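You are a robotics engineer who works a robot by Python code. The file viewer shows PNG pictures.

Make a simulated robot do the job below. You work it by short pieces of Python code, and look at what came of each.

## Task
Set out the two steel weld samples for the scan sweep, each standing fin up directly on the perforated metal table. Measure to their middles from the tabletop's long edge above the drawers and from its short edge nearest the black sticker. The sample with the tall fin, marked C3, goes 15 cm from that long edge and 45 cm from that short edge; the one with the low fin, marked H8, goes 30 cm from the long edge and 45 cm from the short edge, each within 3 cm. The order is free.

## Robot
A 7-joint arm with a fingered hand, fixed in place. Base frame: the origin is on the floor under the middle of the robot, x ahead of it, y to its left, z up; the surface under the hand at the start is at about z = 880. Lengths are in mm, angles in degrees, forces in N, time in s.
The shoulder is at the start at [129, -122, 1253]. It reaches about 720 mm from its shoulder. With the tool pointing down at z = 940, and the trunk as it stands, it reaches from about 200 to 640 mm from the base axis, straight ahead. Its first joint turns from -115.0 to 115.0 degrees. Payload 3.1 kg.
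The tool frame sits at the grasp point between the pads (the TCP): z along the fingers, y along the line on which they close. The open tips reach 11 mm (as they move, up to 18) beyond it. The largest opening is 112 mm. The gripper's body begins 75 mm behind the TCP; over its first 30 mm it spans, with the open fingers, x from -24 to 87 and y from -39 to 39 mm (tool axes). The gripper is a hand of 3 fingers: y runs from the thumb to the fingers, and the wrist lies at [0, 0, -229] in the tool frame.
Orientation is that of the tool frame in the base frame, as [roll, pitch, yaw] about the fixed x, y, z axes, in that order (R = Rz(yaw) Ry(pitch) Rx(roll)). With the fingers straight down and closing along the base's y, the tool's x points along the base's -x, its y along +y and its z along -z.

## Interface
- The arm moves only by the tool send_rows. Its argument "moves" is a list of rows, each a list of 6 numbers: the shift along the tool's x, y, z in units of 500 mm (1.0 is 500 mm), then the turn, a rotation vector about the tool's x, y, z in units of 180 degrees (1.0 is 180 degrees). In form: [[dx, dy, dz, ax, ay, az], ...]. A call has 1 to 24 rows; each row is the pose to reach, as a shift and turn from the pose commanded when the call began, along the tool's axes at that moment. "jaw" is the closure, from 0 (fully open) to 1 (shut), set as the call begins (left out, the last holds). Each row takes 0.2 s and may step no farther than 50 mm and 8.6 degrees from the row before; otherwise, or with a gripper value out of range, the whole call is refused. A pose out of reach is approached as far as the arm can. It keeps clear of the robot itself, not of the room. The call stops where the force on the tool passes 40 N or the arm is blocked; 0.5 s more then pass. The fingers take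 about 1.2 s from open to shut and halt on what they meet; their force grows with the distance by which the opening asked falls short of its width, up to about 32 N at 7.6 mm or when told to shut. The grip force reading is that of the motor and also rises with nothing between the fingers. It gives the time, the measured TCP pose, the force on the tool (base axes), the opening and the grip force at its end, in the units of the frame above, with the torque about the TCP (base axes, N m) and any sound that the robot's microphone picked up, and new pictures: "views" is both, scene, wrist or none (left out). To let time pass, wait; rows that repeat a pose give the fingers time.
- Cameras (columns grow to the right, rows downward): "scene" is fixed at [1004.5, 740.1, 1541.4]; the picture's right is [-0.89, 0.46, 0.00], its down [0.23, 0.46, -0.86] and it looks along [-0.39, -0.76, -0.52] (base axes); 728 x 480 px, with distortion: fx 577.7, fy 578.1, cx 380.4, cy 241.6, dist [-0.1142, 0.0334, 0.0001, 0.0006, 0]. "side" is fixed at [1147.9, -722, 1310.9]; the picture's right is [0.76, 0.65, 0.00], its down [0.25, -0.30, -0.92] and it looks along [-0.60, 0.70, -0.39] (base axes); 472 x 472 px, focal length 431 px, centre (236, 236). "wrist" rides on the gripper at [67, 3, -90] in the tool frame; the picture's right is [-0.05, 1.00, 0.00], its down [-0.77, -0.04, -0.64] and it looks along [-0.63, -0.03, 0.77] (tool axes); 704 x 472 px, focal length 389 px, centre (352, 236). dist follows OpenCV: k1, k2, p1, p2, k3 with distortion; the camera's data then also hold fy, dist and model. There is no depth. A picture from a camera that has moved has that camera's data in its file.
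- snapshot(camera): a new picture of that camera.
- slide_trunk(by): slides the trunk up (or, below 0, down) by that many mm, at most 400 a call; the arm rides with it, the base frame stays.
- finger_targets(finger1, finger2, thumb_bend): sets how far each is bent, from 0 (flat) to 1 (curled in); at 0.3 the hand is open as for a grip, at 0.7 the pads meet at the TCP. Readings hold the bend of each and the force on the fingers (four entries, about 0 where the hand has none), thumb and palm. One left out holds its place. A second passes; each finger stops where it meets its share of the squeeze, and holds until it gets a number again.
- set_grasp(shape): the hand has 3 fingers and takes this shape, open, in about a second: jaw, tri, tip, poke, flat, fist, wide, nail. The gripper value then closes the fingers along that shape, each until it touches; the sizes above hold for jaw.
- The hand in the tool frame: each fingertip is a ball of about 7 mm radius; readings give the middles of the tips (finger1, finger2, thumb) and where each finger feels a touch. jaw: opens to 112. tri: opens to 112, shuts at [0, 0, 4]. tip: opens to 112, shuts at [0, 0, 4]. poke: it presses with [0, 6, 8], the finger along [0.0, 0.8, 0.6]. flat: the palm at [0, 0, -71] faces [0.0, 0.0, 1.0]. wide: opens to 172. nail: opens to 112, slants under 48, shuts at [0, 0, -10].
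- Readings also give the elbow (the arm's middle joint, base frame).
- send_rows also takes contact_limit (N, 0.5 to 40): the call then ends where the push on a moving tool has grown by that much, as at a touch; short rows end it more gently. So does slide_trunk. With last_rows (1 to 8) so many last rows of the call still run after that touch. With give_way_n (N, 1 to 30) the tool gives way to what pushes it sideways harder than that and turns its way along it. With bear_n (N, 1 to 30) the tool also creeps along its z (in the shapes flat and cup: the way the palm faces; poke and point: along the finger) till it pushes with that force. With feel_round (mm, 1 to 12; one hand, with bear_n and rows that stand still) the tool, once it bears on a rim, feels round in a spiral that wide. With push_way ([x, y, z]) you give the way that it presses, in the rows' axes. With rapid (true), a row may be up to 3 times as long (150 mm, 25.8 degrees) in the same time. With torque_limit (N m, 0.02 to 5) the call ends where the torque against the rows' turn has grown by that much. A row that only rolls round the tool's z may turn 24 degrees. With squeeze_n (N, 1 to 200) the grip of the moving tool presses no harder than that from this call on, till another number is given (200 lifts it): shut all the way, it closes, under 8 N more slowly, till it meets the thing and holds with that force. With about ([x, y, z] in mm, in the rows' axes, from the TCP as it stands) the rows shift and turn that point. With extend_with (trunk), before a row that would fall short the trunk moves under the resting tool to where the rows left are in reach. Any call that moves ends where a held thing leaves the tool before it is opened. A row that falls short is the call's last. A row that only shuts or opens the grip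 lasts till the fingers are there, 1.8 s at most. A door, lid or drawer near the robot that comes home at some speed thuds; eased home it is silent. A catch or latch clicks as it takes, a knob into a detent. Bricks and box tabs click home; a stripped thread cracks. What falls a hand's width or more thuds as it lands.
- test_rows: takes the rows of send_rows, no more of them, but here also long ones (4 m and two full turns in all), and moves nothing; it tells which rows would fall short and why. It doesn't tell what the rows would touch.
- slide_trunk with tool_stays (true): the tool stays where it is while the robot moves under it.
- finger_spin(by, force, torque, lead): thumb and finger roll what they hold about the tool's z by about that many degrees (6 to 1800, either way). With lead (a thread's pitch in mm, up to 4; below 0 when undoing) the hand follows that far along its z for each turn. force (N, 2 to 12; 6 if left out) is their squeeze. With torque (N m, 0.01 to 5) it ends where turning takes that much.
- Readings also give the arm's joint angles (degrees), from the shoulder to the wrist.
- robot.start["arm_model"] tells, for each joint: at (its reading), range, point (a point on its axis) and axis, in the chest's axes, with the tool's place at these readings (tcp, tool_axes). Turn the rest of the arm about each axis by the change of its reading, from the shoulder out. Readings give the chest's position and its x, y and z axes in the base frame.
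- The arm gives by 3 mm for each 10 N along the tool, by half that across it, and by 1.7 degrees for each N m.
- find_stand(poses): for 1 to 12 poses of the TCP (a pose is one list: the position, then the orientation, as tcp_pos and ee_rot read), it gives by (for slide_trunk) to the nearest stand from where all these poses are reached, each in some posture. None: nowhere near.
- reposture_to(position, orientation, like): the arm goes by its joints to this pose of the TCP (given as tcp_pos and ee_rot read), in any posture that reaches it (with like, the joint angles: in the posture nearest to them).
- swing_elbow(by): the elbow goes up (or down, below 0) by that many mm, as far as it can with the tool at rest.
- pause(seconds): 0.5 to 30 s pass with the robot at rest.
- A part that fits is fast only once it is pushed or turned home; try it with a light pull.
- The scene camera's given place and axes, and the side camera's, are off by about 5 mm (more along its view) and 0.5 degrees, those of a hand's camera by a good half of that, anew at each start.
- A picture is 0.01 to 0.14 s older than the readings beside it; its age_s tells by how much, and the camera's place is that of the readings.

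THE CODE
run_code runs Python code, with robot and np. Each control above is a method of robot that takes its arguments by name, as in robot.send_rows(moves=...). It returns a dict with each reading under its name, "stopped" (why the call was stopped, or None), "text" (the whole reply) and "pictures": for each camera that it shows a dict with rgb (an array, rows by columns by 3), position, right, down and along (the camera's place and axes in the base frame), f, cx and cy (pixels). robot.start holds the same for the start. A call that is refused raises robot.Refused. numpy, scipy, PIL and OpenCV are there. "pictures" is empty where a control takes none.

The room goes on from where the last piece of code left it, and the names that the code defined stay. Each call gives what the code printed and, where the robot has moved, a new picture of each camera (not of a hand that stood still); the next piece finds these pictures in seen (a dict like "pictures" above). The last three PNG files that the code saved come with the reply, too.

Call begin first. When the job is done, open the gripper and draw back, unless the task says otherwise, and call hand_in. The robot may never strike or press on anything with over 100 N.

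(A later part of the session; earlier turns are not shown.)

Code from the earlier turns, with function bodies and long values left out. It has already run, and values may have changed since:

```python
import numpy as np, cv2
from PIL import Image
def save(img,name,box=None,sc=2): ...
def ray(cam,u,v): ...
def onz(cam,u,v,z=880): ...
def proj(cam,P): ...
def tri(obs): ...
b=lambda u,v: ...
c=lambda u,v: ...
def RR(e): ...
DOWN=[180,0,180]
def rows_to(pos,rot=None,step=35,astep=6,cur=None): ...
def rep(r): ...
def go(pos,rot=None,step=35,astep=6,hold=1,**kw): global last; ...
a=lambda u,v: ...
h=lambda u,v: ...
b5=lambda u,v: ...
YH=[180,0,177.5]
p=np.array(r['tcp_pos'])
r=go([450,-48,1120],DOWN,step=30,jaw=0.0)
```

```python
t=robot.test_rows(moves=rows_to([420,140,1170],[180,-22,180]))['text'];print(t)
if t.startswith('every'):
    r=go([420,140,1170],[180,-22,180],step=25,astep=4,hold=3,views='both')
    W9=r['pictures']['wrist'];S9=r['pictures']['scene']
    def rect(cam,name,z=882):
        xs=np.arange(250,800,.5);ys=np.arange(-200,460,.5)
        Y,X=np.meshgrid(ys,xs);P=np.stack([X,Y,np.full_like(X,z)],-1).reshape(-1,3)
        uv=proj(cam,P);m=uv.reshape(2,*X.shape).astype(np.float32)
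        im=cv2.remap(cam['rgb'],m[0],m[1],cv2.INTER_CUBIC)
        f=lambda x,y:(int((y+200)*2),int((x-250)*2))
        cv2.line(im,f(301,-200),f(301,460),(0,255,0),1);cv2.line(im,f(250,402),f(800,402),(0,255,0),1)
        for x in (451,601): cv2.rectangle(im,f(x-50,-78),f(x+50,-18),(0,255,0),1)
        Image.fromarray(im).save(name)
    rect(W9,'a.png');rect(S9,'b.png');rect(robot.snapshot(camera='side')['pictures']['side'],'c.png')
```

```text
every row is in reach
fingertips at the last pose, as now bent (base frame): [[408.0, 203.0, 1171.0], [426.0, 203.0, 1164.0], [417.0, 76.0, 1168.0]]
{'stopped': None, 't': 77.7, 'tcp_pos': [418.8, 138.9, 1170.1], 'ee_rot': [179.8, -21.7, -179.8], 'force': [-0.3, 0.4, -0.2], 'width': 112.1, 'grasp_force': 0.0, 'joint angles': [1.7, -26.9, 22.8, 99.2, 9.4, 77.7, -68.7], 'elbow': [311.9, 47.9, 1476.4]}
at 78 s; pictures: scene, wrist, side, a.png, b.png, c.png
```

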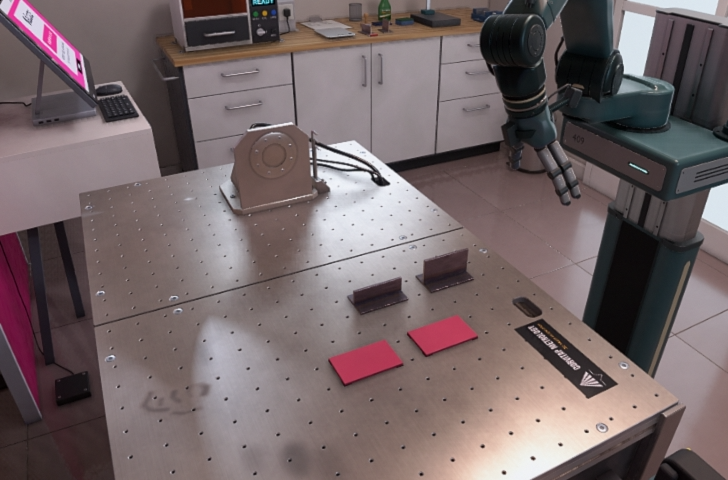

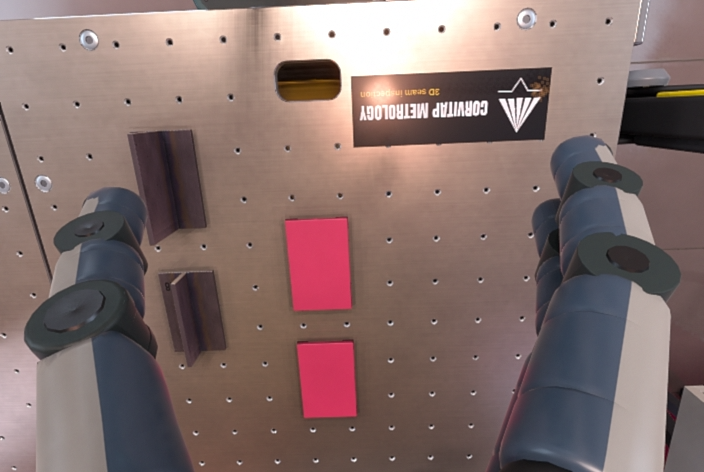

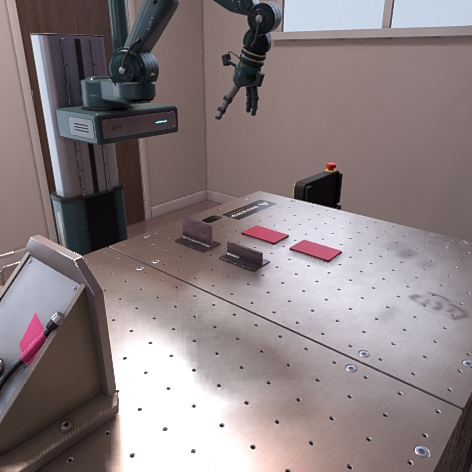

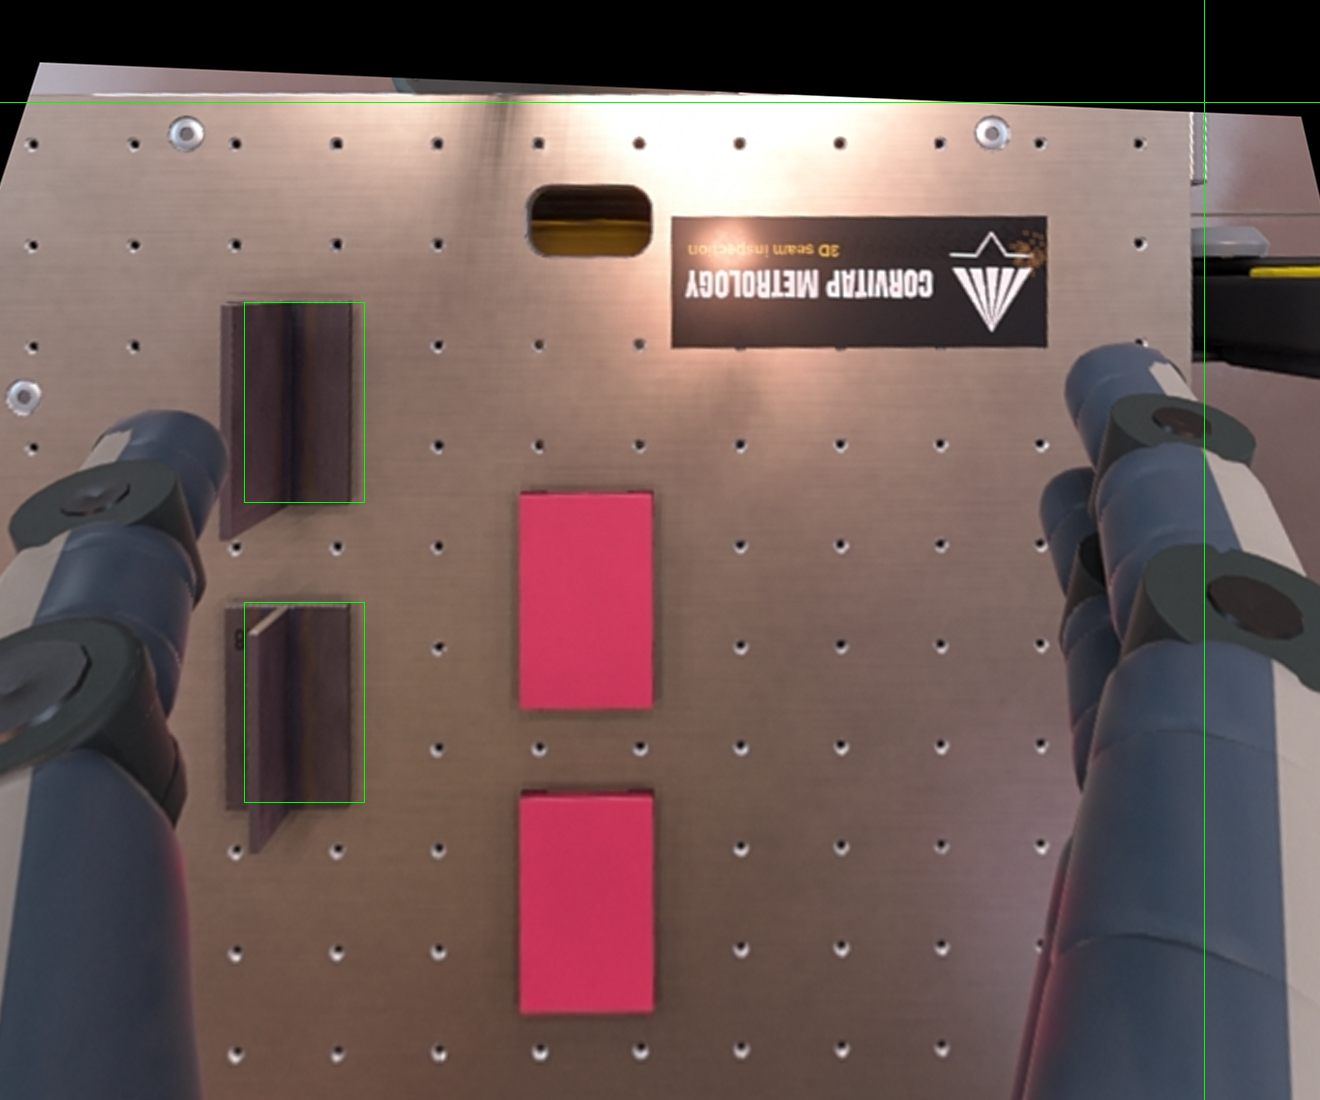

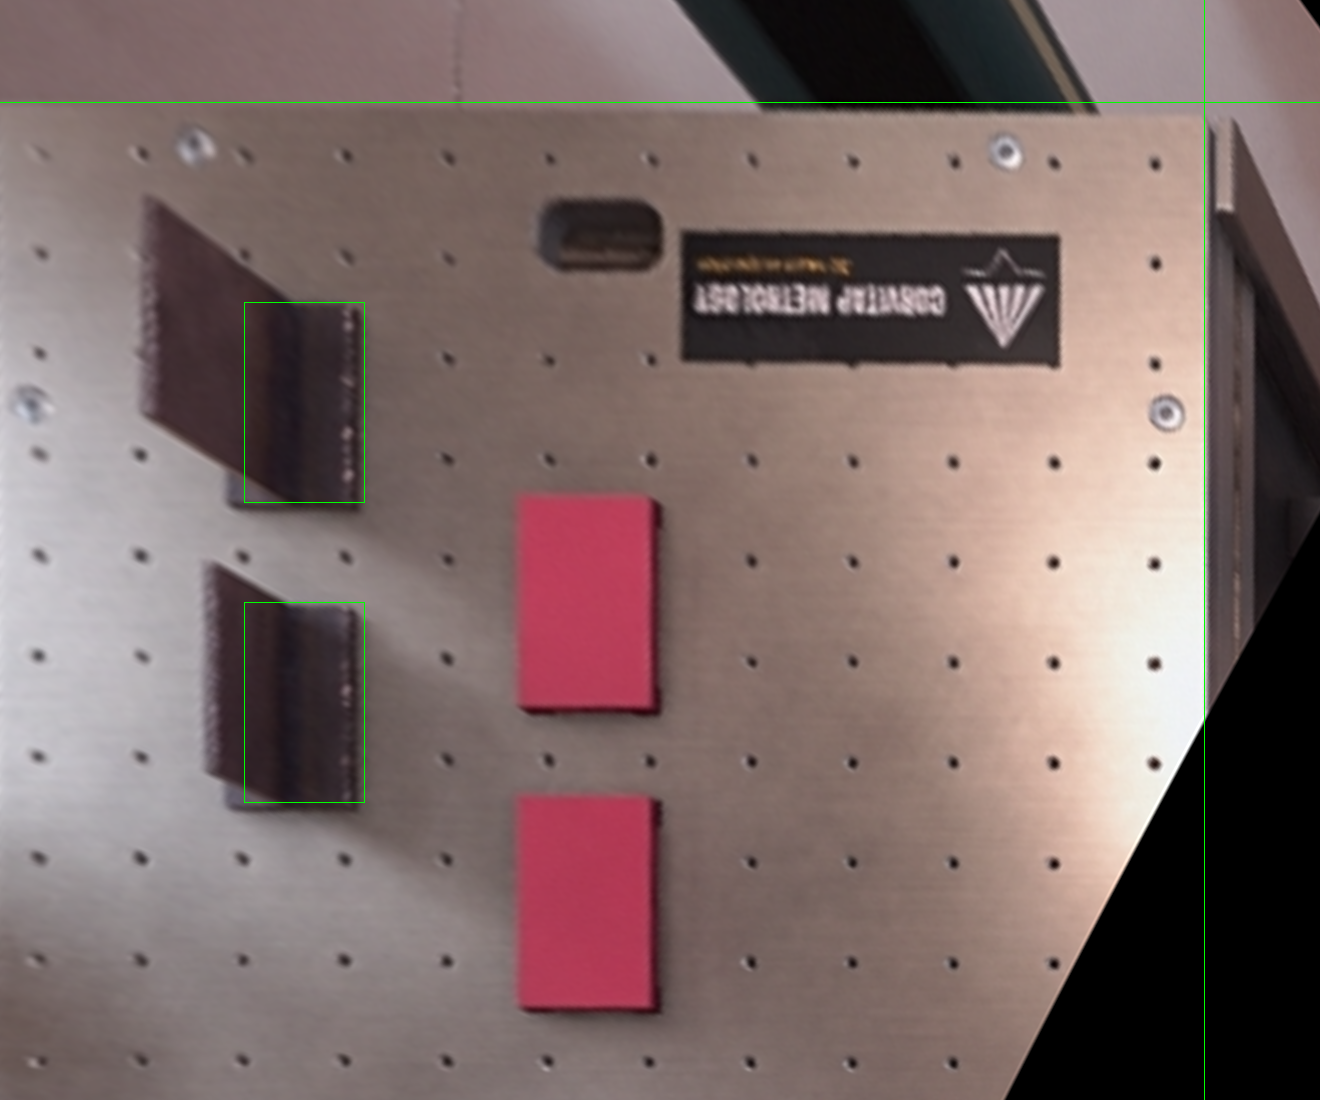

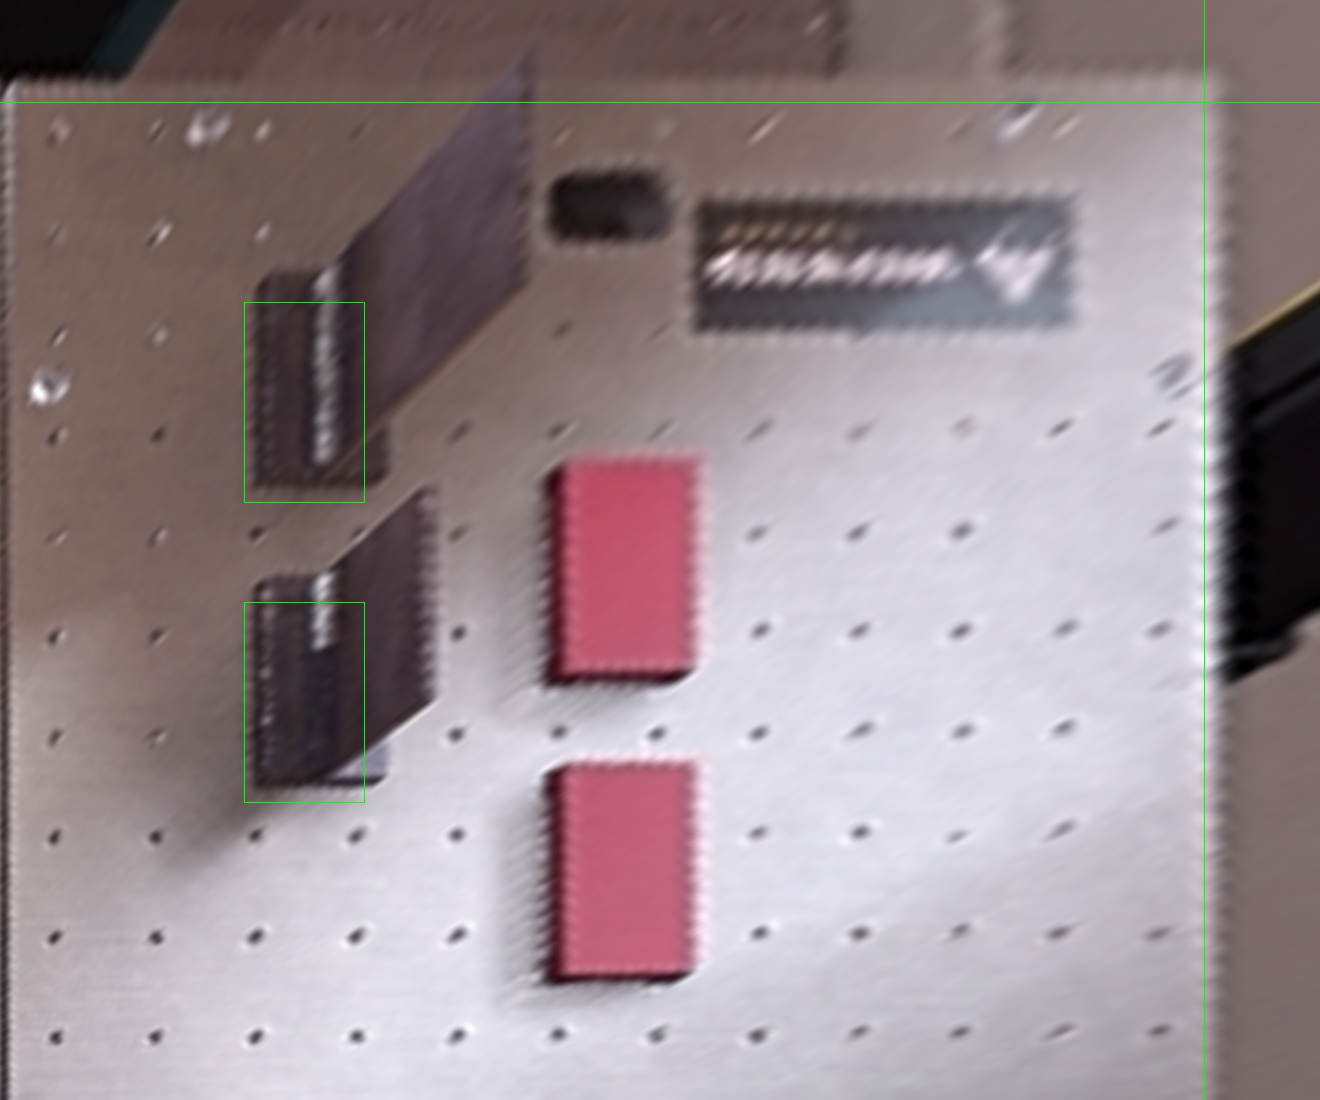

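```python
r=go([450,-48,1170],DOWN,step=25,astep=4)
r=go([390,-300,1210],DOWN,step=30)
last=robot.pause(seconds=8)
Sf=robot.snapshot(camera='scene')['pictures']['scene']
rect(Sf,'a.png')
d=np.abs(cv2.GaussianBlur(Sf['rgb'].astype(float),(5,5),0)-cv2.GaussianBlur(S9['rgb'].astype(float),(5,5),0))[240:390,320:490]
print(d.max(),d.mean())
```

```text
{'stopped': None, 't': 80.0, 'tcp_pos': [451.2, -48.4, 1169.8], 'ee_rot': [179.9, -0.4, 179.9], 'force': [-0.3, -0.4, 0.1], 'width': 112.1, 'grasp_force': 0.1, 'joint angles': [24.4, -26.1, 5.9, 119.3, 0.3, 55.1, -88.3], 'elbow': [244.8, -55.4, 1503.6]}
{'stopped': None, 't': 82.8, 'tcp_pos': [387.8, -298.8, 1211.1], 'ee_rot': [180.0, 0.0, 179.9], 'force': [-0.5, 0.4, -0.7], 'width': 112.1, 'grasp_force': 0.1, 'joint angles': [52.9, -15.3, 12.5, 99.9, 0.1, 67.6, -127.5], 'elbow': [210.5, -161.1, 1496.1]}
38.30859375 10.420327614379085
at 91 s; pictures: scene, wrist, side, a.png
```

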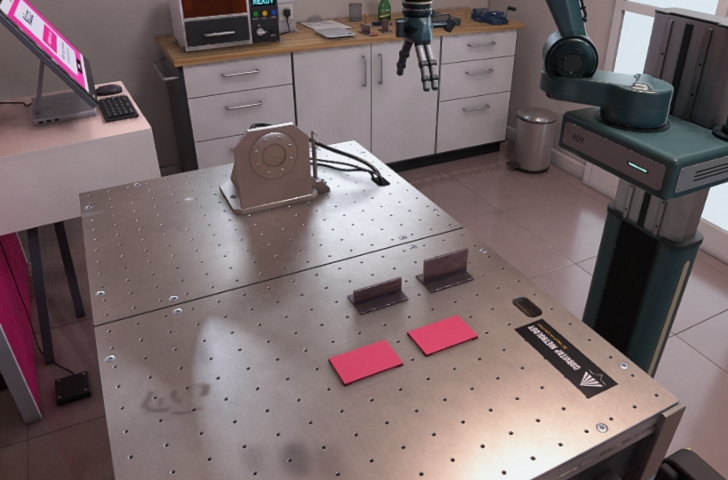

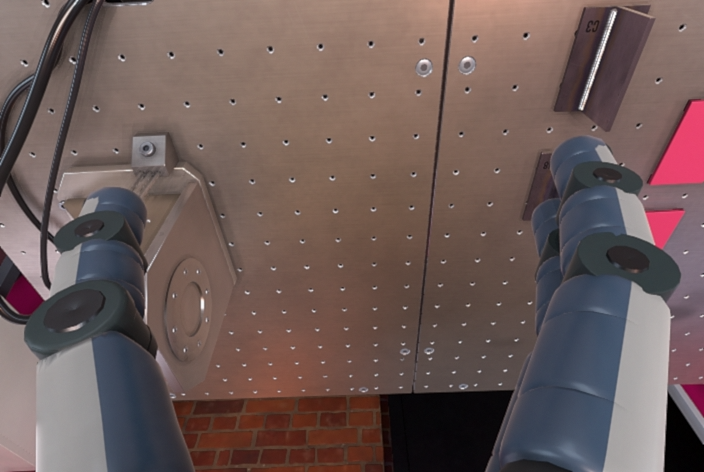

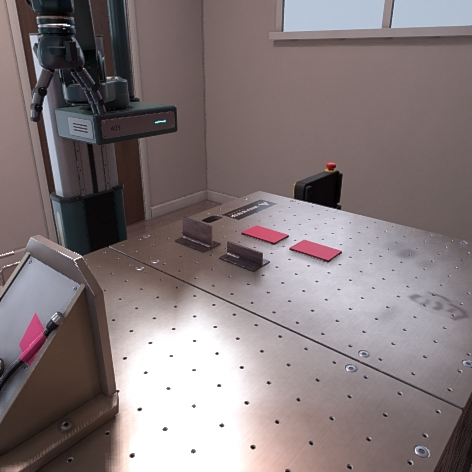

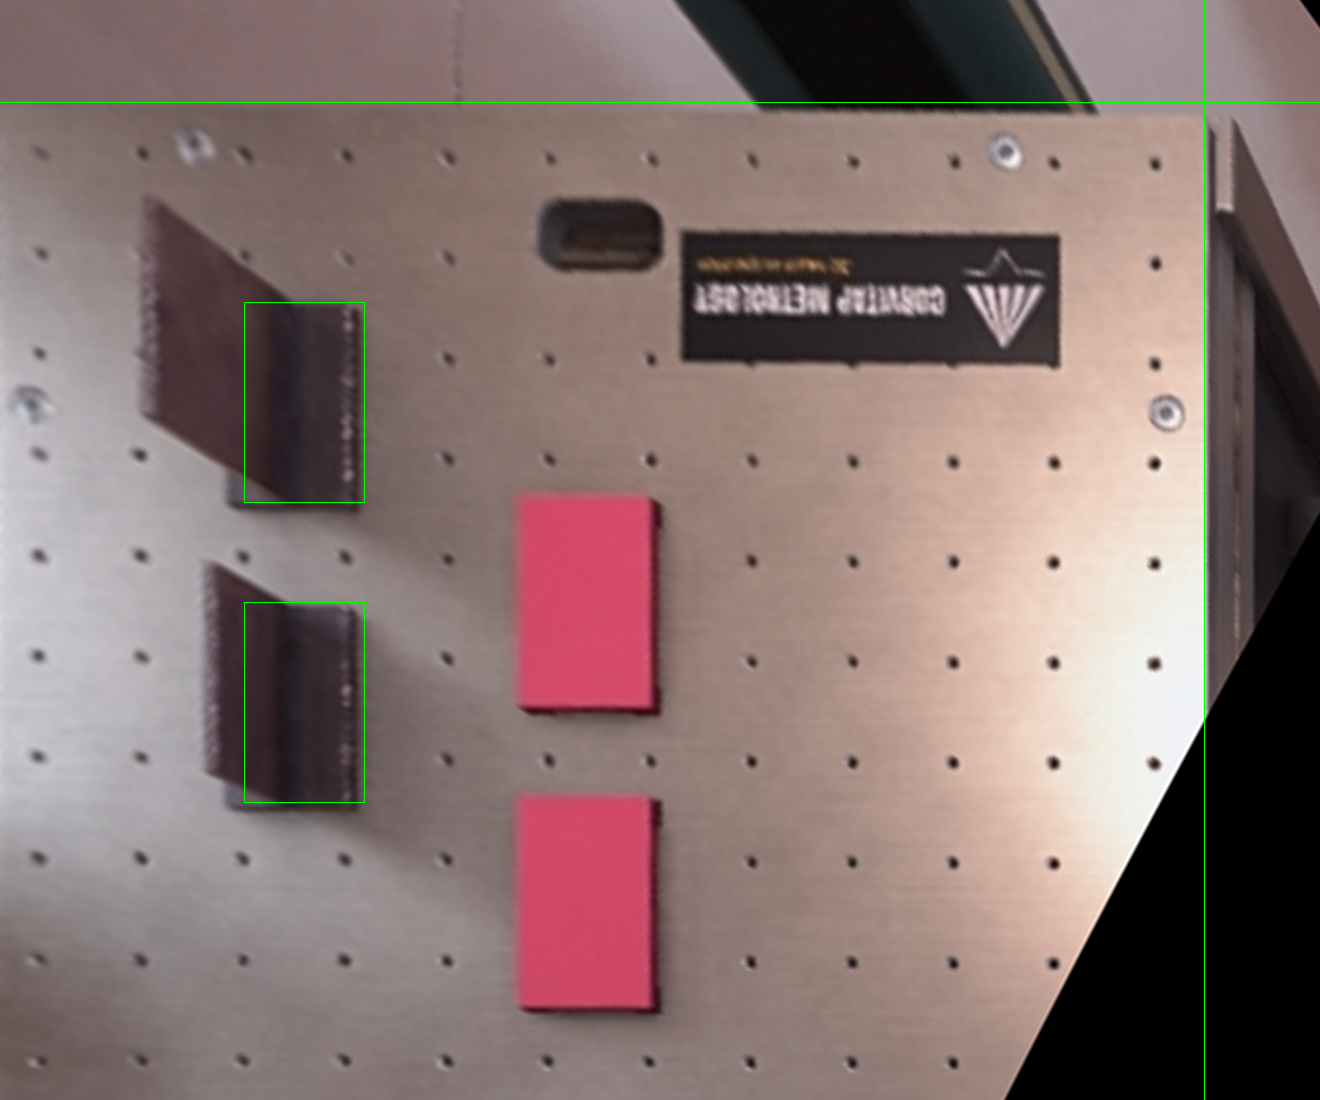

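Request:
hand_in()

```text
Handed in.
```

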